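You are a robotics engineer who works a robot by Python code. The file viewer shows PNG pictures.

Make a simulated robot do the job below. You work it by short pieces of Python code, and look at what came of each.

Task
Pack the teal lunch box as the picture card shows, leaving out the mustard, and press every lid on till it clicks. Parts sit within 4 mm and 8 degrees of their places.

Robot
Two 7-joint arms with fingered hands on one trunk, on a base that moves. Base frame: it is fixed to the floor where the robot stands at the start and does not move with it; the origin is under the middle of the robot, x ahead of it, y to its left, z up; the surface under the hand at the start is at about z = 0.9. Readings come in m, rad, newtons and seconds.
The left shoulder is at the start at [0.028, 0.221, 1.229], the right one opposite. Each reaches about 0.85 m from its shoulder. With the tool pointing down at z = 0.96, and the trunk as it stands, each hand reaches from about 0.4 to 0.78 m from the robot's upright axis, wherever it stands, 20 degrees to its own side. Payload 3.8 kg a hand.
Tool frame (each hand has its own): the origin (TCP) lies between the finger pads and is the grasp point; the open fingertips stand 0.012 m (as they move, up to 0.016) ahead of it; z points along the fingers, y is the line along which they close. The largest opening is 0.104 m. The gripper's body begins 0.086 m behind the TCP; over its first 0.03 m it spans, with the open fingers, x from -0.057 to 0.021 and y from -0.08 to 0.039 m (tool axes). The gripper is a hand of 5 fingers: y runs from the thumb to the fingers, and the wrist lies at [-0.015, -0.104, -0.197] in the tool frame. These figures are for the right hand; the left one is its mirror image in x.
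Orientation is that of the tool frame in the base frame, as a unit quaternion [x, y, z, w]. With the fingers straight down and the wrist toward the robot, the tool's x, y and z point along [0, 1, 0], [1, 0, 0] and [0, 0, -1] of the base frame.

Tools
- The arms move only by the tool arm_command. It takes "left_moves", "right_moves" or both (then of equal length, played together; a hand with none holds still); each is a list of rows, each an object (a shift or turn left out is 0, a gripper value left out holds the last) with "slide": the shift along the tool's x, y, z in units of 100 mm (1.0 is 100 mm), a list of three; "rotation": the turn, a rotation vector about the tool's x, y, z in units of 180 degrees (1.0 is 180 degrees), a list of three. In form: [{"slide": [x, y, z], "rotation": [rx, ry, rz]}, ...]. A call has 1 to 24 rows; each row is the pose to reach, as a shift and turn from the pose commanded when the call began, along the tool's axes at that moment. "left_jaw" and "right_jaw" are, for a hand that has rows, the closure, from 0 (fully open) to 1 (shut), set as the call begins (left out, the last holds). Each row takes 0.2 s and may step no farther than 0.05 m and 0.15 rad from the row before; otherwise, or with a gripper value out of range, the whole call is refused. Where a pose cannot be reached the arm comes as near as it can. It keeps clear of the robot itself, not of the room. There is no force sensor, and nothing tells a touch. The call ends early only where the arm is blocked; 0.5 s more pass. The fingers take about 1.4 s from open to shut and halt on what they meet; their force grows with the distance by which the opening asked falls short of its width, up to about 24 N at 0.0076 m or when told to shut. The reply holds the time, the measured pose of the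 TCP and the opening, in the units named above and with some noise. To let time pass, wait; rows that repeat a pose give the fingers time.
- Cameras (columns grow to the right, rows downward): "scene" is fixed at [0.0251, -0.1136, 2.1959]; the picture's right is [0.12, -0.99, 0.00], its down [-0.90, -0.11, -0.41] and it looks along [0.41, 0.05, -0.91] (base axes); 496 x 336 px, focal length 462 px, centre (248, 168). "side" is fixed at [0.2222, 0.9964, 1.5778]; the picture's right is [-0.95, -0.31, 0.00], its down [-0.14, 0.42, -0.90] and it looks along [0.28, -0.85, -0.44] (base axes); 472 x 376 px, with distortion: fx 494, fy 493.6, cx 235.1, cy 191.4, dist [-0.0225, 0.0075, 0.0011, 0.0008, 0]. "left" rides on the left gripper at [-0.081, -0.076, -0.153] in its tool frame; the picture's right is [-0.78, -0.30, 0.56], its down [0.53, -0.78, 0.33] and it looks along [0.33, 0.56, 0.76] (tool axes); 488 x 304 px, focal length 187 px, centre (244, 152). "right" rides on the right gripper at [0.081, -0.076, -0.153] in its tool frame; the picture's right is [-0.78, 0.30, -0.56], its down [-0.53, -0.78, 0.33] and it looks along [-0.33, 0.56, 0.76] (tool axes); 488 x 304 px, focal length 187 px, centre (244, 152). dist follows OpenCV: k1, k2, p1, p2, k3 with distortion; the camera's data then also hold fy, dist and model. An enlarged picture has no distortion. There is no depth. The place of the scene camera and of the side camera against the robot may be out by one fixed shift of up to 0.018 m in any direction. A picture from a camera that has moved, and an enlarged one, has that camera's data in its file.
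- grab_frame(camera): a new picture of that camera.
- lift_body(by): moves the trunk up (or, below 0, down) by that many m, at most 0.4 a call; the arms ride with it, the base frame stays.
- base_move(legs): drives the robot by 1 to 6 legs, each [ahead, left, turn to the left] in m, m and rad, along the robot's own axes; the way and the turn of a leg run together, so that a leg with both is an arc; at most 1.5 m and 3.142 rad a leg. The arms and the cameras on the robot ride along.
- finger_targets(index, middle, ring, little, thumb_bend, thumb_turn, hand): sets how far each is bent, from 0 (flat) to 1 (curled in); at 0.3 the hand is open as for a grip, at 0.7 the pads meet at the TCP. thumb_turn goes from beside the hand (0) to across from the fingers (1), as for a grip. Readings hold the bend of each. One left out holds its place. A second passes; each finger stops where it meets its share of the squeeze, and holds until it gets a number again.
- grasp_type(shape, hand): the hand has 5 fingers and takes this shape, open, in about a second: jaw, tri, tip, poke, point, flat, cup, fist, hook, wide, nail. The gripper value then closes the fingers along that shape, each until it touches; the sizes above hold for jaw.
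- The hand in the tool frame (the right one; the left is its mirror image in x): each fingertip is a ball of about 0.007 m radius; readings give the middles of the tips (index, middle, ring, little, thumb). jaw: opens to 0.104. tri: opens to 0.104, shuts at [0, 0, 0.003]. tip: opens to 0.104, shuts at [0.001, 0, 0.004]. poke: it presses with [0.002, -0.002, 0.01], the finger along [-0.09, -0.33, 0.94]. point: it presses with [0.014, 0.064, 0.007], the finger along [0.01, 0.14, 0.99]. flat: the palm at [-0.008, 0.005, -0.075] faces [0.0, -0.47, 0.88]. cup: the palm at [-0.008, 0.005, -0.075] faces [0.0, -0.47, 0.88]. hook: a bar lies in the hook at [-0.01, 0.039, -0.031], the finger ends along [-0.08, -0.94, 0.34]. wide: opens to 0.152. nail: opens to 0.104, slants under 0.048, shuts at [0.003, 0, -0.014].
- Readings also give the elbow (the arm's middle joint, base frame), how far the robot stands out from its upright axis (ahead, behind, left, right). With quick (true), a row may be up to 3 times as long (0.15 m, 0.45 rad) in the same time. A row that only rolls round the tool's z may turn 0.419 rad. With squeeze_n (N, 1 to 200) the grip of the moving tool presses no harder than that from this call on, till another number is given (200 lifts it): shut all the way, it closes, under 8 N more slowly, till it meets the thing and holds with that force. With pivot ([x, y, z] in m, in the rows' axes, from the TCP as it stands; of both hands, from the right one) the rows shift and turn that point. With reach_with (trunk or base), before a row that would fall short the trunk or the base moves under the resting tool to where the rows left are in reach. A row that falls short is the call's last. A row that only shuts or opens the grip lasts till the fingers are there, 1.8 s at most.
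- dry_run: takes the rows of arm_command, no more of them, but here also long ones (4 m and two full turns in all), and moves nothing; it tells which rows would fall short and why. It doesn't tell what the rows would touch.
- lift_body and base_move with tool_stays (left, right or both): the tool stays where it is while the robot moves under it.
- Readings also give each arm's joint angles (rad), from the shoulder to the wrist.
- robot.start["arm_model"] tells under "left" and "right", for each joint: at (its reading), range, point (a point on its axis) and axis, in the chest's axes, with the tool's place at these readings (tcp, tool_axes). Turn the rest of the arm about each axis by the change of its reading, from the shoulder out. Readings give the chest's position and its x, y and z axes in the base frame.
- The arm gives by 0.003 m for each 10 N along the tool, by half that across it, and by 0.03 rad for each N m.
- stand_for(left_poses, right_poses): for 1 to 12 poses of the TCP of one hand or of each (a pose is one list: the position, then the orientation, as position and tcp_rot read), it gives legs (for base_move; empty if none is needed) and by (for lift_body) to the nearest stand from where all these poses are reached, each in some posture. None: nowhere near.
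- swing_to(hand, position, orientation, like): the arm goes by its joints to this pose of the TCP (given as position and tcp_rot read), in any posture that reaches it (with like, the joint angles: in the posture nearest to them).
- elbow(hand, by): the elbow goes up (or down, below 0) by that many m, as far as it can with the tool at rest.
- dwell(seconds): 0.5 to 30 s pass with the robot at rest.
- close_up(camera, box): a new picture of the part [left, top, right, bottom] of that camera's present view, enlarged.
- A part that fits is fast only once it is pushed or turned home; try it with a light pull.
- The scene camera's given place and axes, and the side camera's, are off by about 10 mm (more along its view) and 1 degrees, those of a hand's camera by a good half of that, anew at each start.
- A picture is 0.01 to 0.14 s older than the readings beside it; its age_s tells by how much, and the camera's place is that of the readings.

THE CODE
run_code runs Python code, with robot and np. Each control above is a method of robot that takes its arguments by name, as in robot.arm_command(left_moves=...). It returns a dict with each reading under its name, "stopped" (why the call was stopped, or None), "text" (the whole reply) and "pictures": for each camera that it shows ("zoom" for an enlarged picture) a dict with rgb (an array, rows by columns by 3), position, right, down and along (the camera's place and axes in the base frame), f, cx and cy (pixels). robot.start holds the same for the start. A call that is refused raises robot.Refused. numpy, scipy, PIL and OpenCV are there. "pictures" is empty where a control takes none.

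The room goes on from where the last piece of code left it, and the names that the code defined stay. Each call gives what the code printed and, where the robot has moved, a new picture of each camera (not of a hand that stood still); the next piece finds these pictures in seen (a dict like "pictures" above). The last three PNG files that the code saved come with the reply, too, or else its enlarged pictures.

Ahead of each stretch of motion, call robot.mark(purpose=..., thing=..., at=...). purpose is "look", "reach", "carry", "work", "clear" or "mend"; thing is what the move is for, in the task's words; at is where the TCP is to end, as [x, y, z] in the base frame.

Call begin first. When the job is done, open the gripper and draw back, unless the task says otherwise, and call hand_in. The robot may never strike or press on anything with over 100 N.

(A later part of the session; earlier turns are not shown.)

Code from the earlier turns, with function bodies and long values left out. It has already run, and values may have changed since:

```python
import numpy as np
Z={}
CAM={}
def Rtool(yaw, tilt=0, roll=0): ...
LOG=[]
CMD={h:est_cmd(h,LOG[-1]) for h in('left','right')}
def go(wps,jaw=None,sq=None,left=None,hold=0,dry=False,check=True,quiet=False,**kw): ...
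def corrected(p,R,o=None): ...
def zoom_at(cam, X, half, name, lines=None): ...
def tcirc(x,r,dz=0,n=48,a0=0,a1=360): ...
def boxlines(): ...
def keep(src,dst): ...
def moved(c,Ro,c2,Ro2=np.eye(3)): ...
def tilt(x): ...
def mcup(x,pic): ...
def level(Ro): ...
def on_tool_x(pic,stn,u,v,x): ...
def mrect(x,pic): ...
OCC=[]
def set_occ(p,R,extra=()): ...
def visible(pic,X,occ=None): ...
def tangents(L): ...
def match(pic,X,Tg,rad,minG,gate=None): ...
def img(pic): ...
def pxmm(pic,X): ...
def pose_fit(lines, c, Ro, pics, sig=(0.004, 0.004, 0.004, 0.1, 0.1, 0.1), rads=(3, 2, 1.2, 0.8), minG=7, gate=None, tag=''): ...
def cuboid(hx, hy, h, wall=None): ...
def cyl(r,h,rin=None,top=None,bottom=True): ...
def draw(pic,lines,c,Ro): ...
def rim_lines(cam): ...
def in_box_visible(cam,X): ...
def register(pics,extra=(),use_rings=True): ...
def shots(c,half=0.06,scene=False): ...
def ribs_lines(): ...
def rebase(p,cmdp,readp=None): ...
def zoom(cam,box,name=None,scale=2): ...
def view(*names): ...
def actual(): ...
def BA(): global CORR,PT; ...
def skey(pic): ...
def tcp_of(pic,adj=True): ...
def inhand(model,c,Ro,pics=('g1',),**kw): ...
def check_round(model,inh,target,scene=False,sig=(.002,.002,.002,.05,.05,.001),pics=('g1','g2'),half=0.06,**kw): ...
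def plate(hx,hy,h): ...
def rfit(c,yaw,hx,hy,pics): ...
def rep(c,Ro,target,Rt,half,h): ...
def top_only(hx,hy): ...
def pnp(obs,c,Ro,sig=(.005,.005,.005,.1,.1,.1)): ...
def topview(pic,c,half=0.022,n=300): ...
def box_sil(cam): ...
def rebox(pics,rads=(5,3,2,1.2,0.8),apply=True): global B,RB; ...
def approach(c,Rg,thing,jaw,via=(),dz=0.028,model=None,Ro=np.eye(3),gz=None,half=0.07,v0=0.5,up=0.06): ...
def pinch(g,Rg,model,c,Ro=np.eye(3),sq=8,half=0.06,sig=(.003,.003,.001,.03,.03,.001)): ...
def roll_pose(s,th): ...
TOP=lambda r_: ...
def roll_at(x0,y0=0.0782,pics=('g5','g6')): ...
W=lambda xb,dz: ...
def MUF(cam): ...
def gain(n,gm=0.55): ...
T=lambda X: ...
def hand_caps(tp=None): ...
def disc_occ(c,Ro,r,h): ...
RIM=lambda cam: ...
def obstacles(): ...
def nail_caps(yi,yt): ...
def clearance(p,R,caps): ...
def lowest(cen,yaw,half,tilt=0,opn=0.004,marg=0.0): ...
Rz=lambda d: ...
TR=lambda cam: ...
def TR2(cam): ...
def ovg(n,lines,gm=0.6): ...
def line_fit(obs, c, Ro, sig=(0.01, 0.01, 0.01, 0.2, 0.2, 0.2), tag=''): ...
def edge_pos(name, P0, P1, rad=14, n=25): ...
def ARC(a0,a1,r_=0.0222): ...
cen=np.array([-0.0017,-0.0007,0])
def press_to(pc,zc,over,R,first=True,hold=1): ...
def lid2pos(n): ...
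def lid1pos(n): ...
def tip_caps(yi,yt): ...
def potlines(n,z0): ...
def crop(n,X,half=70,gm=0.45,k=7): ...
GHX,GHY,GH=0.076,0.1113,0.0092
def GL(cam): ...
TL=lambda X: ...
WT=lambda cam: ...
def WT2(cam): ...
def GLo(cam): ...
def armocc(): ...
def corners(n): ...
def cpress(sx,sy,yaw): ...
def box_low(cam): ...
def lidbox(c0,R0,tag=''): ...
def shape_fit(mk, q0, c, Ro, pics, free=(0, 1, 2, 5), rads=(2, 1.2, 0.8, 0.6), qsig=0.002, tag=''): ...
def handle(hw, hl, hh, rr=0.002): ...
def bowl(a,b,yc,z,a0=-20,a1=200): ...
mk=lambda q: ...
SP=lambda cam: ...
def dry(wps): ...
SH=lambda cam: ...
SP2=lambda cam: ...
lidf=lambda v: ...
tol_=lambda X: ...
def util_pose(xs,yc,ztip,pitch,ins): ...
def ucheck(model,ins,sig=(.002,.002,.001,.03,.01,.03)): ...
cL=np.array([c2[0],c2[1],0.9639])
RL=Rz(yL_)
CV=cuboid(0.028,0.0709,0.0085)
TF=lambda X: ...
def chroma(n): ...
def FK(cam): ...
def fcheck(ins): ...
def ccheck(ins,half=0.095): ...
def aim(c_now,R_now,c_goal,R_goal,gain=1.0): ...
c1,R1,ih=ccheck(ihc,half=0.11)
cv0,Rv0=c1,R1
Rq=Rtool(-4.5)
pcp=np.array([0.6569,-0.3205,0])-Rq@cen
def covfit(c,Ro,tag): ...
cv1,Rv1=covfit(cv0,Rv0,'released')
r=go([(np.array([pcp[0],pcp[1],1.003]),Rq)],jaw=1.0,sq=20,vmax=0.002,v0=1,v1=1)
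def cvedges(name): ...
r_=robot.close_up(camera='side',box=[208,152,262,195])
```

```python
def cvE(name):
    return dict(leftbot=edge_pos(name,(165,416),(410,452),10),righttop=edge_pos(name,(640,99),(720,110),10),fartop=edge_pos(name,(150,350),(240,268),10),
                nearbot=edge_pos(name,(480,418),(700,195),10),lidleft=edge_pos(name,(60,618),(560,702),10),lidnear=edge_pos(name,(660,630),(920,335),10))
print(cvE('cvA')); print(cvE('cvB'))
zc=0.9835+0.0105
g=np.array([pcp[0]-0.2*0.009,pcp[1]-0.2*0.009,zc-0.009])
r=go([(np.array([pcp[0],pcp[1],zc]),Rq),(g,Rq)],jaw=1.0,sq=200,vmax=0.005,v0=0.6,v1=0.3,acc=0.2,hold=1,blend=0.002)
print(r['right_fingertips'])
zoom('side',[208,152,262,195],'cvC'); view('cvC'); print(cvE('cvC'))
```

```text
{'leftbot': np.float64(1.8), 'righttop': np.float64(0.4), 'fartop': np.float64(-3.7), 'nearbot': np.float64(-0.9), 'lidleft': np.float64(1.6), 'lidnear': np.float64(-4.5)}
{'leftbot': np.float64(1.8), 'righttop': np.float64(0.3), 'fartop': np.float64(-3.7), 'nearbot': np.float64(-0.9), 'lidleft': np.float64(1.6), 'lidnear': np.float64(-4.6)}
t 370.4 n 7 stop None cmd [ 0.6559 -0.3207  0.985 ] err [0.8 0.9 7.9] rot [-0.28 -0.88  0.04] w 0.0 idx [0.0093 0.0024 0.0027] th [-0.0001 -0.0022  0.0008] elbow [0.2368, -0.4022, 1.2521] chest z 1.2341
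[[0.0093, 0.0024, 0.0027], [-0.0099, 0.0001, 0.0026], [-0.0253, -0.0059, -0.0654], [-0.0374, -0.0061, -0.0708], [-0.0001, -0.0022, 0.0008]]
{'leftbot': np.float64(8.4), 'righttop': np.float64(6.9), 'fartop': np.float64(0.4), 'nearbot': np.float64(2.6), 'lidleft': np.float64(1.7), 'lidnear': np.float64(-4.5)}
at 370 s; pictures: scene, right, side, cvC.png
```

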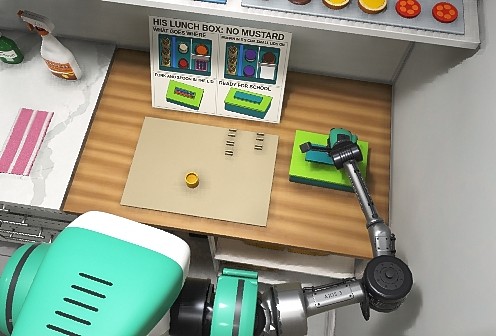

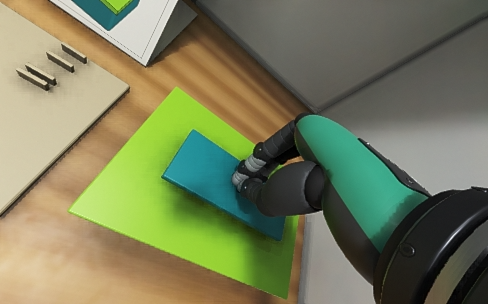

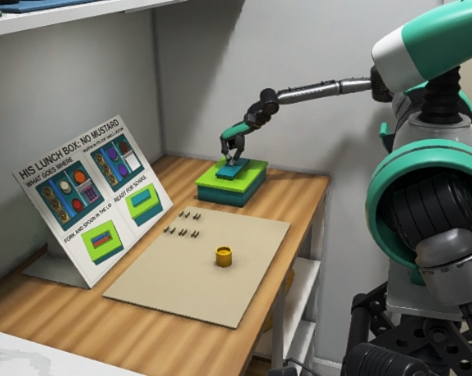

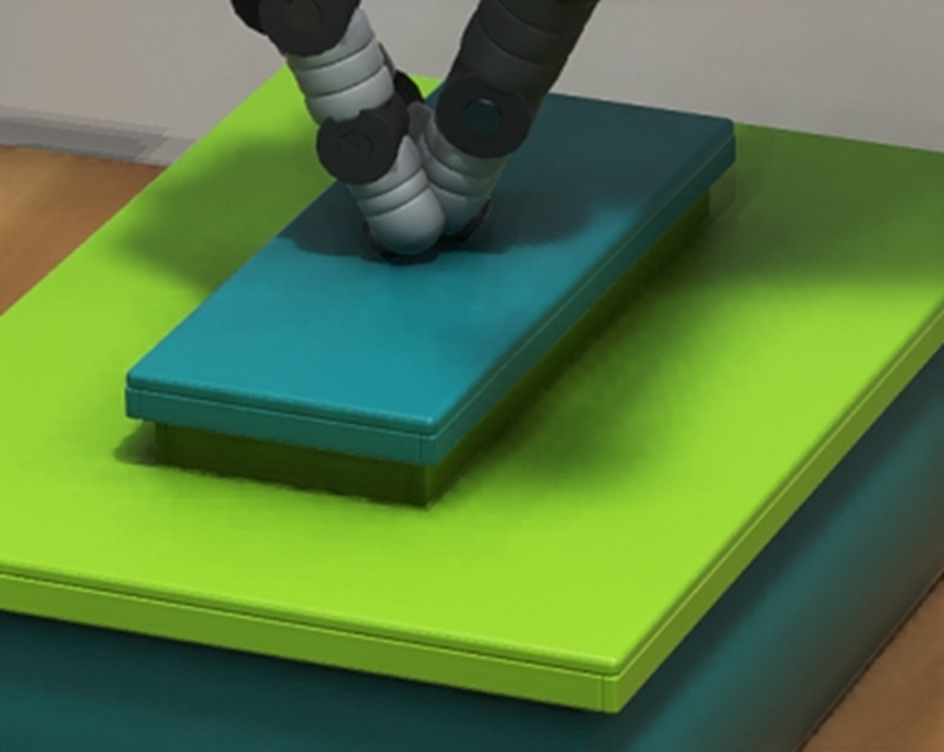

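```python
robot.mark(purpose='work',thing='teal cover',at=[0.6575,-0.3200,0.981])
r=go([(np.array([pcp[0],pcp[1],zc]),Rq),(np.array([pcp[0],pcp[1],1.001]),Rq)],vmax=0.008,v0=0.6,v1=0.6,blend=0.002)
zoom('side',[208,152,262,195],'cvD'); print(cvE('cvD'))
r=go([(np.array([0.6570,-0.3203,1.000]),Rq)],jaw=0.33,vmax=0.001,hold=2)
print(r['right_fingertips'])
zoom('side',[208,152,262,195],'cvE'); view('cvE'); print(cvE('cvE'))
cv2,Rv2=covfit(cv1+[0,0,-0.0012],Rv1,'pressed'); p,R=tcp_of('g1'); print(R.T@(cv2-p))
```

```text
t 371.6 n 3 stop None cmd [ 0.6577 -0.3189  1.001 ] err [ 0.2 -0.8  0.1] rot [-0.25 -0.07  0.04] w 0.0 idx [0.0076 0.0034 0.004 ] th [ 0.0002 -0.0015  0.0011] elbow [0.2369, -0.3972, 1.2517] chest z 1.2344
{'leftbot': np.float64(8.3), 'righttop': np.float64(6.9), 'fartop': np.float64(0.3), 'nearbot': np.float64(2.7), 'lidleft': np.float64(1.6), 'lidnear': np.float64(-4.5)}
t 373.9 n 7 stop None cmd [ 0.657  -0.3203  1.    ] err [-0.1 -0.4  1.3] rot [-0.25 -0.07  0.04] w 0.071 idx [0.009  0.0425 0.0043] th [ 0.0006 -0.0439  0.0026] elbow [0.2312, -0.4005, 1.2497] chest z 1.2344
[[0.009, 0.0425, 0.0043], [-0.0083, 0.042, 0.0036], [-0.0252, -0.007, -0.0549], [-0.0365, -0.0076, -0.0622], [0.0006, -0.0439, 0.0026]]
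{'leftbot': np.float64(8.3), 'righttop': np.float64(7.3), 'fartop': np.float64(0.4), 'nearbot': np.float64(2.9), 'lidleft': np.float64(1.6), 'lidnear': np.float64(-4.4)}
 fit pressed c [ 0.6572 -0.3198  0.9822] d [ 0.5  0.2 -0.1] tilt [-0.1 -0.3] yaw -4.8 n 225 inl 0.97
  lid frame [ 0.2  0.7 18.3]
[0.0005 0.0001 0.018 ]
at 374 s; pictures: scene, right, side, cvE.png
```

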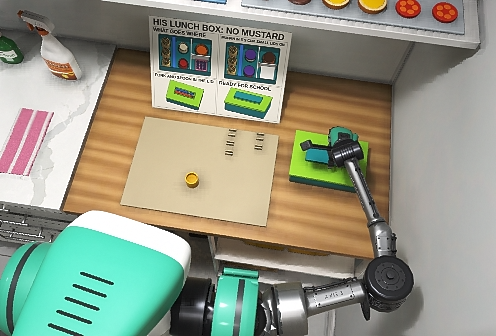

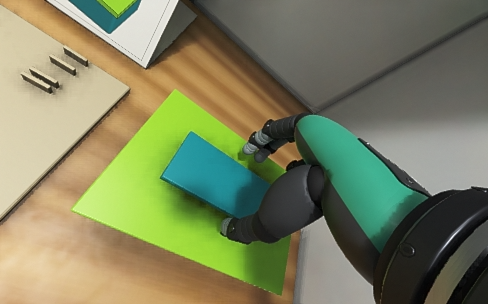

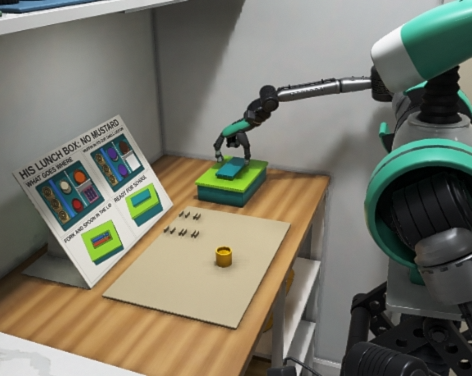

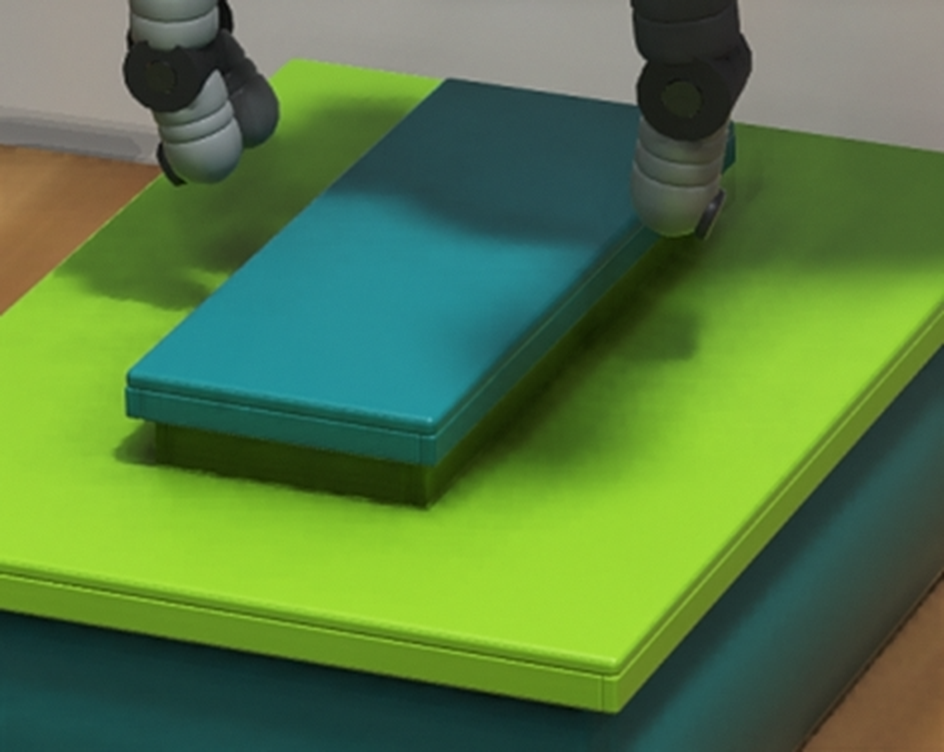

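```python
pt=np.array([0.6577,-0.3203,0.9805])
r=go([(pt,Rq)],vmax=0.009,v0=0.6,v1=0.5)
r=go([],hold=1,jaw=1.0,sq=7)
print(r['right_fingertips'])
zoom('side',[208,152,262,195],'cvF'); print(cvE('cvF')); z0=actual()[0]
r=go([(pt+[0,0,0.0022],Rq)],vmax=0.002,v0=0.6,v1=0.6)
print(r['right_fingertips'],(actual()[0]-z0)*1000)
zoom('side',[208,152,262,195],'cvG'); view('cvG'); print(cvE('cvG'))
```

```text
t 375.1 n 4 stop None cmd [ 0.6577 -0.3203  0.9805] err [ 0.3 -0.3 -1. ] rot [-0.25 -0.07  0.04] w 0.071 idx [0.009  0.0425 0.0043] th [ 0.0006 -0.0439  0.0026] elbow [0.24, -0.4009, 1.2474] chest z 1.2344
t 376.8 n 1 stop None cmd [ 0.6577 -0.3203  0.9805] err [2.1 0.5 0.7] rot [-0.25 -0.07  0.04] w 0.0525 idx [0.0086 0.0322 0.0041] th [-0.0002 -0.0362  0.0034] elbow [0.24, -0.4009, 1.2474] chest z 1.2344
[[0.0086, 0.0322, 0.0041], [-0.0094, 0.0323, 0.0038], [-0.0256, -0.0061, -0.0606], [-0.0361, -0.0073, -0.0655], [-0.0002, -0.0362, 0.0034]]
{'leftbot': np.float64(8.2), 'righttop': np.float64(7.0), 'fartop': np.float64(0.7), 'nearbot': np.float64(3.1), 'lidleft': np.float64(1.5), 'lidnear': np.float64(-4.2)}
t 377.7 n 2 stop None cmd [ 0.6577 -0.3203  0.9827] err [ 1.2 -0.5 -2.2] rot [-0.16  0.01  0.04] w 0.0514 idx [0.0088 0.0317 0.0035] th [-0.0002 -0.0362  0.0034] elbow [0.24, -0.4009, 1.2474] chest z 1.2344
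[[0.0088, 0.0317, 0.0035], [-0.0094, 0.0323, 0.0038], [-0.0246, -0.0048, -0.0653], [-0.037, -0.0049, -0.0702], [-0.0002, -0.0362, 0.0034]] [-0.8198 -0.1979  1.1884]
{'leftbot': np.float64(8.0), 'righttop': np.float64(6.8), 'fartop': np.float64(2.9), 'nearbot': np.float64(5.1), 'lidleft': np.float64(1.2), 'lidnear': np.float64(-1.4)}
at 378 s; pictures: scene, right, side, cvG.png
```

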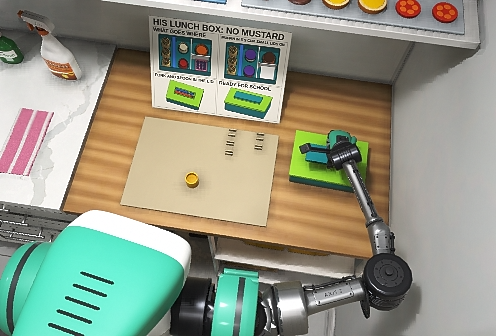

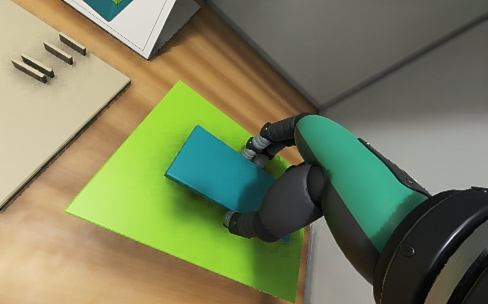

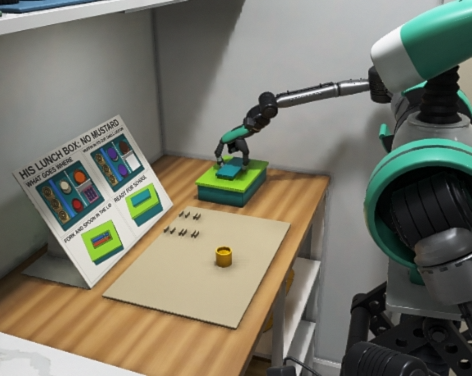

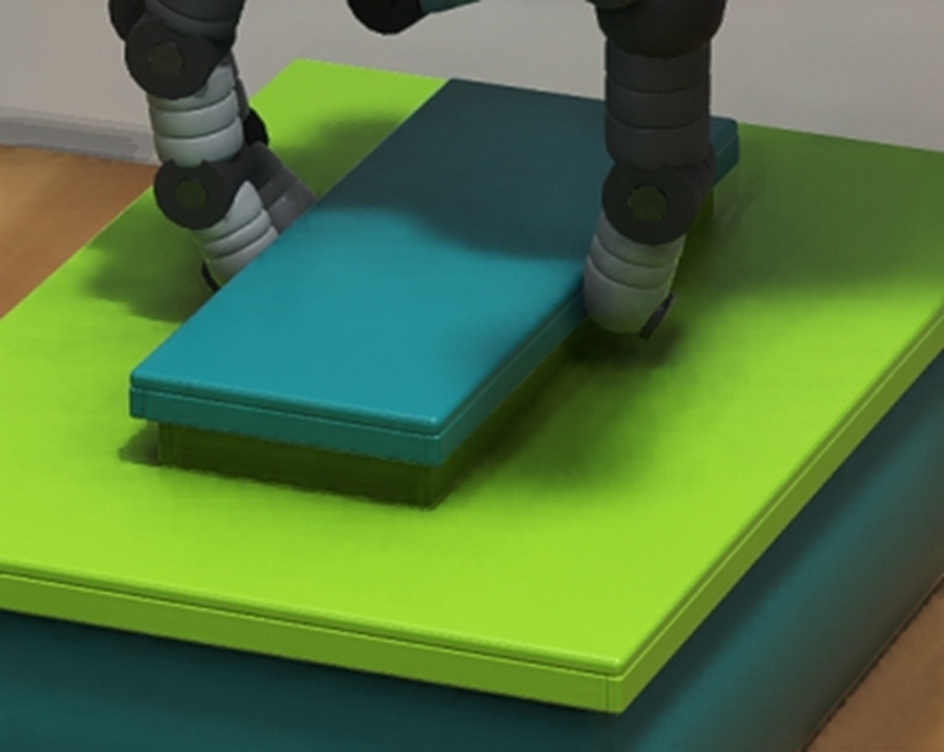

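```python
pe=np.array([0.50,-0.31,1.10])
robot.mark(purpose='clear',thing='teal cover',at=list(pe))
r=go([],hold=1,jaw=0.3,sq=200)
assert r['right_grip_width']>0.062
p0,R0=CMD['right']
w=[(p0+[0,0,0.06],R0),(pe,Rtool(-4.5))]
go(w,dry=True,vmax=0.035,blend=0.03)
r=go(w,jaw=0.0,vmax=0.035,blend=0.03)
cF,RF=lidbox(cL,RL,'final')
zoom('side',[208,152,262,195],'cvH'); print(cvE('cvH'))
OCC.clear()
cv3,Rv3=pose_fit(CV,cv2,Rv2,['cvH','g6'],sig=(.002,.002,.002,.03,.02,.03),rads=(1.5,1.0,0.7),tag='cover final')
print('cover on lid',(RF.T@(cv3-cF)*1000).round(1))
zoom('scene',[110,105,385,235],'g8')
view('g5'); view('g6'); view('g8')
```

```text
t 379.3 n 1 stop None cmd [ 0.6577 -0.3203  0.9827] err [ 0.2 -0.9 -1.2] rot [-0.25 -0.07  0.04] w 0.0738 idx [0.009  0.0436 0.0036] th [-0.0002 -0.0448  0.0033] elbow [0.24, -0.4009, 1.2474] chest z 1.2344
9 rows: every row is in reach

t 381.5 n 9 stop None cmd [ 0.5  -0.31  1.1 ] err [-0.6  0.4 -0.5] rot [-0.33 -0.15  0.04] w 0.1007 idx [0.0083 0.0569 0.0035] th [-0.0005 -0.0603  0.002 ] elbow [0.0985, -0.4058, 1.1868] chest z 1.2347
 fit lid final c [ 0.6563 -0.3207  0.9639] d [-0.7 -0.2  0. ] tilt [ 0.1 -0.3] yaw -4.5 n 206 inl 0.99
  corner heights FL NL FR NR [np.float64(5.6), np.float64(4.9), np.float64(5.3), np.float64(4.6)]
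{'leftbot': np.float64(8.1), 'righttop': np.float64(6.6), 'fartop': np.float64(3.0), 'nearbot': np.float64(5.6), 'lidleft': np.float64(1.3), 'lidnear': np.float64(-1.6)}
 fit cover final c [ 0.6563 -0.3203  0.9821] d [-0.9 -0.5 -0.1] tilt [-0.1 -0.6] yaw -4.8 n 220 inl 0.94
cover on lid [ 0.1  0.5 18.2]
at 382 s; pictures: scene, right, side, g5.png, g6.png, g8.png
```

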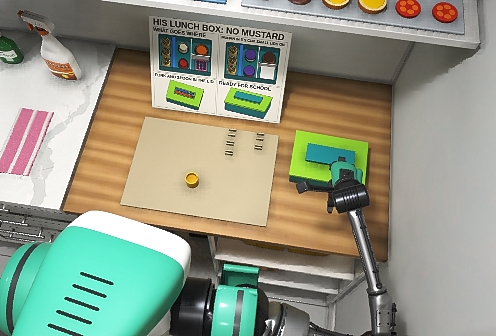

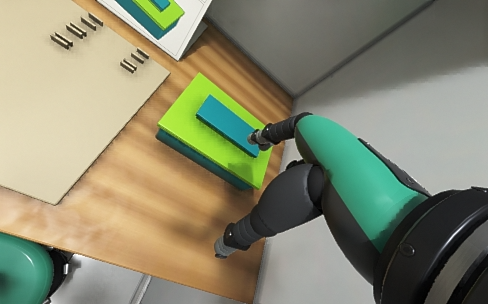

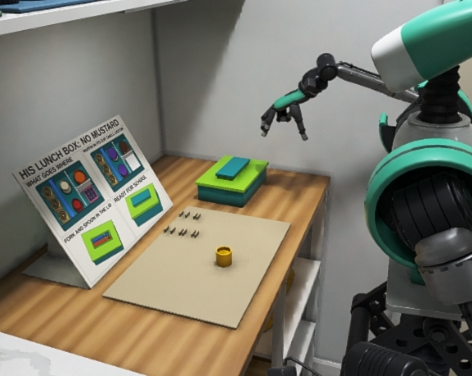

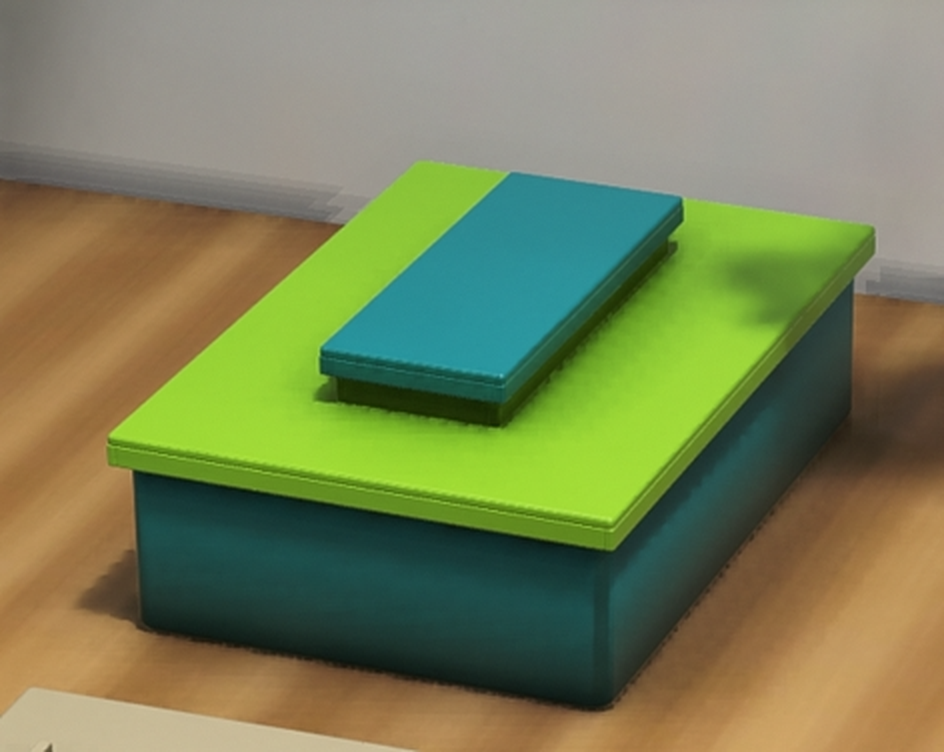

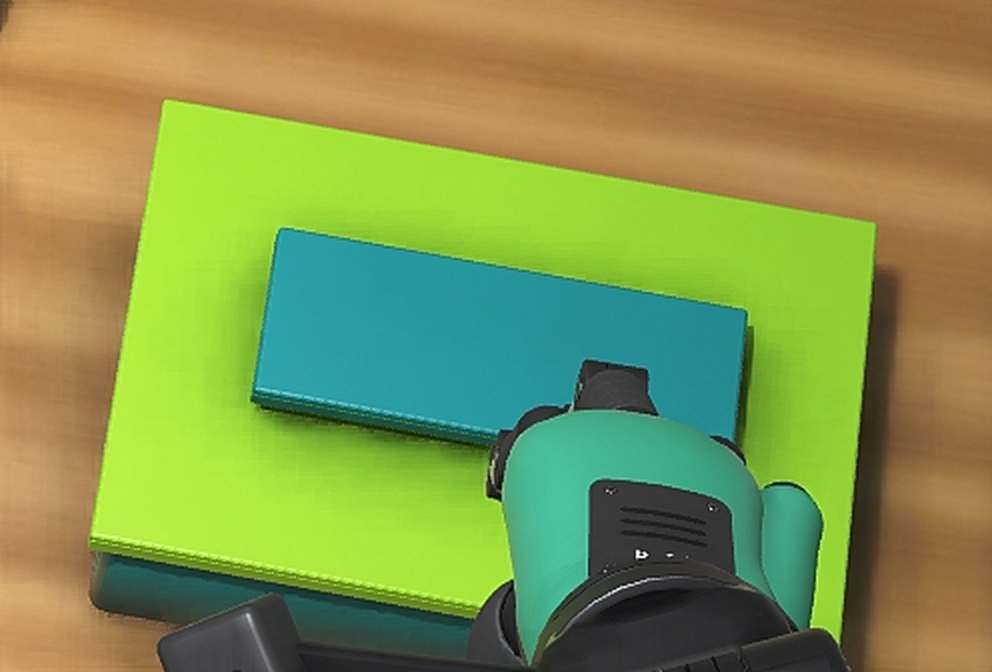

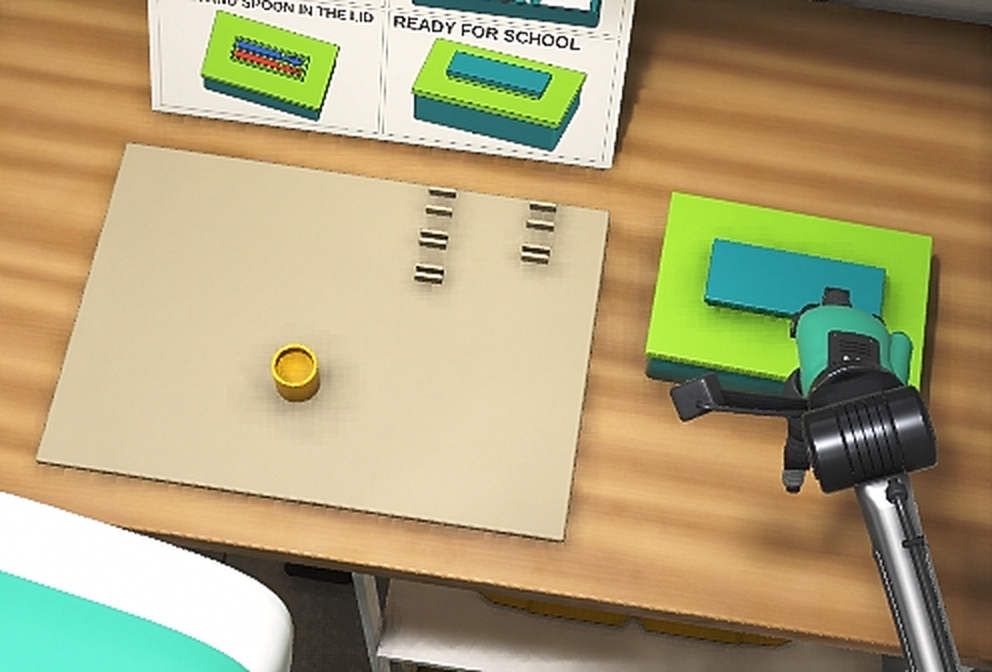

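Request:
hand_in()

```text
Handed in.
```

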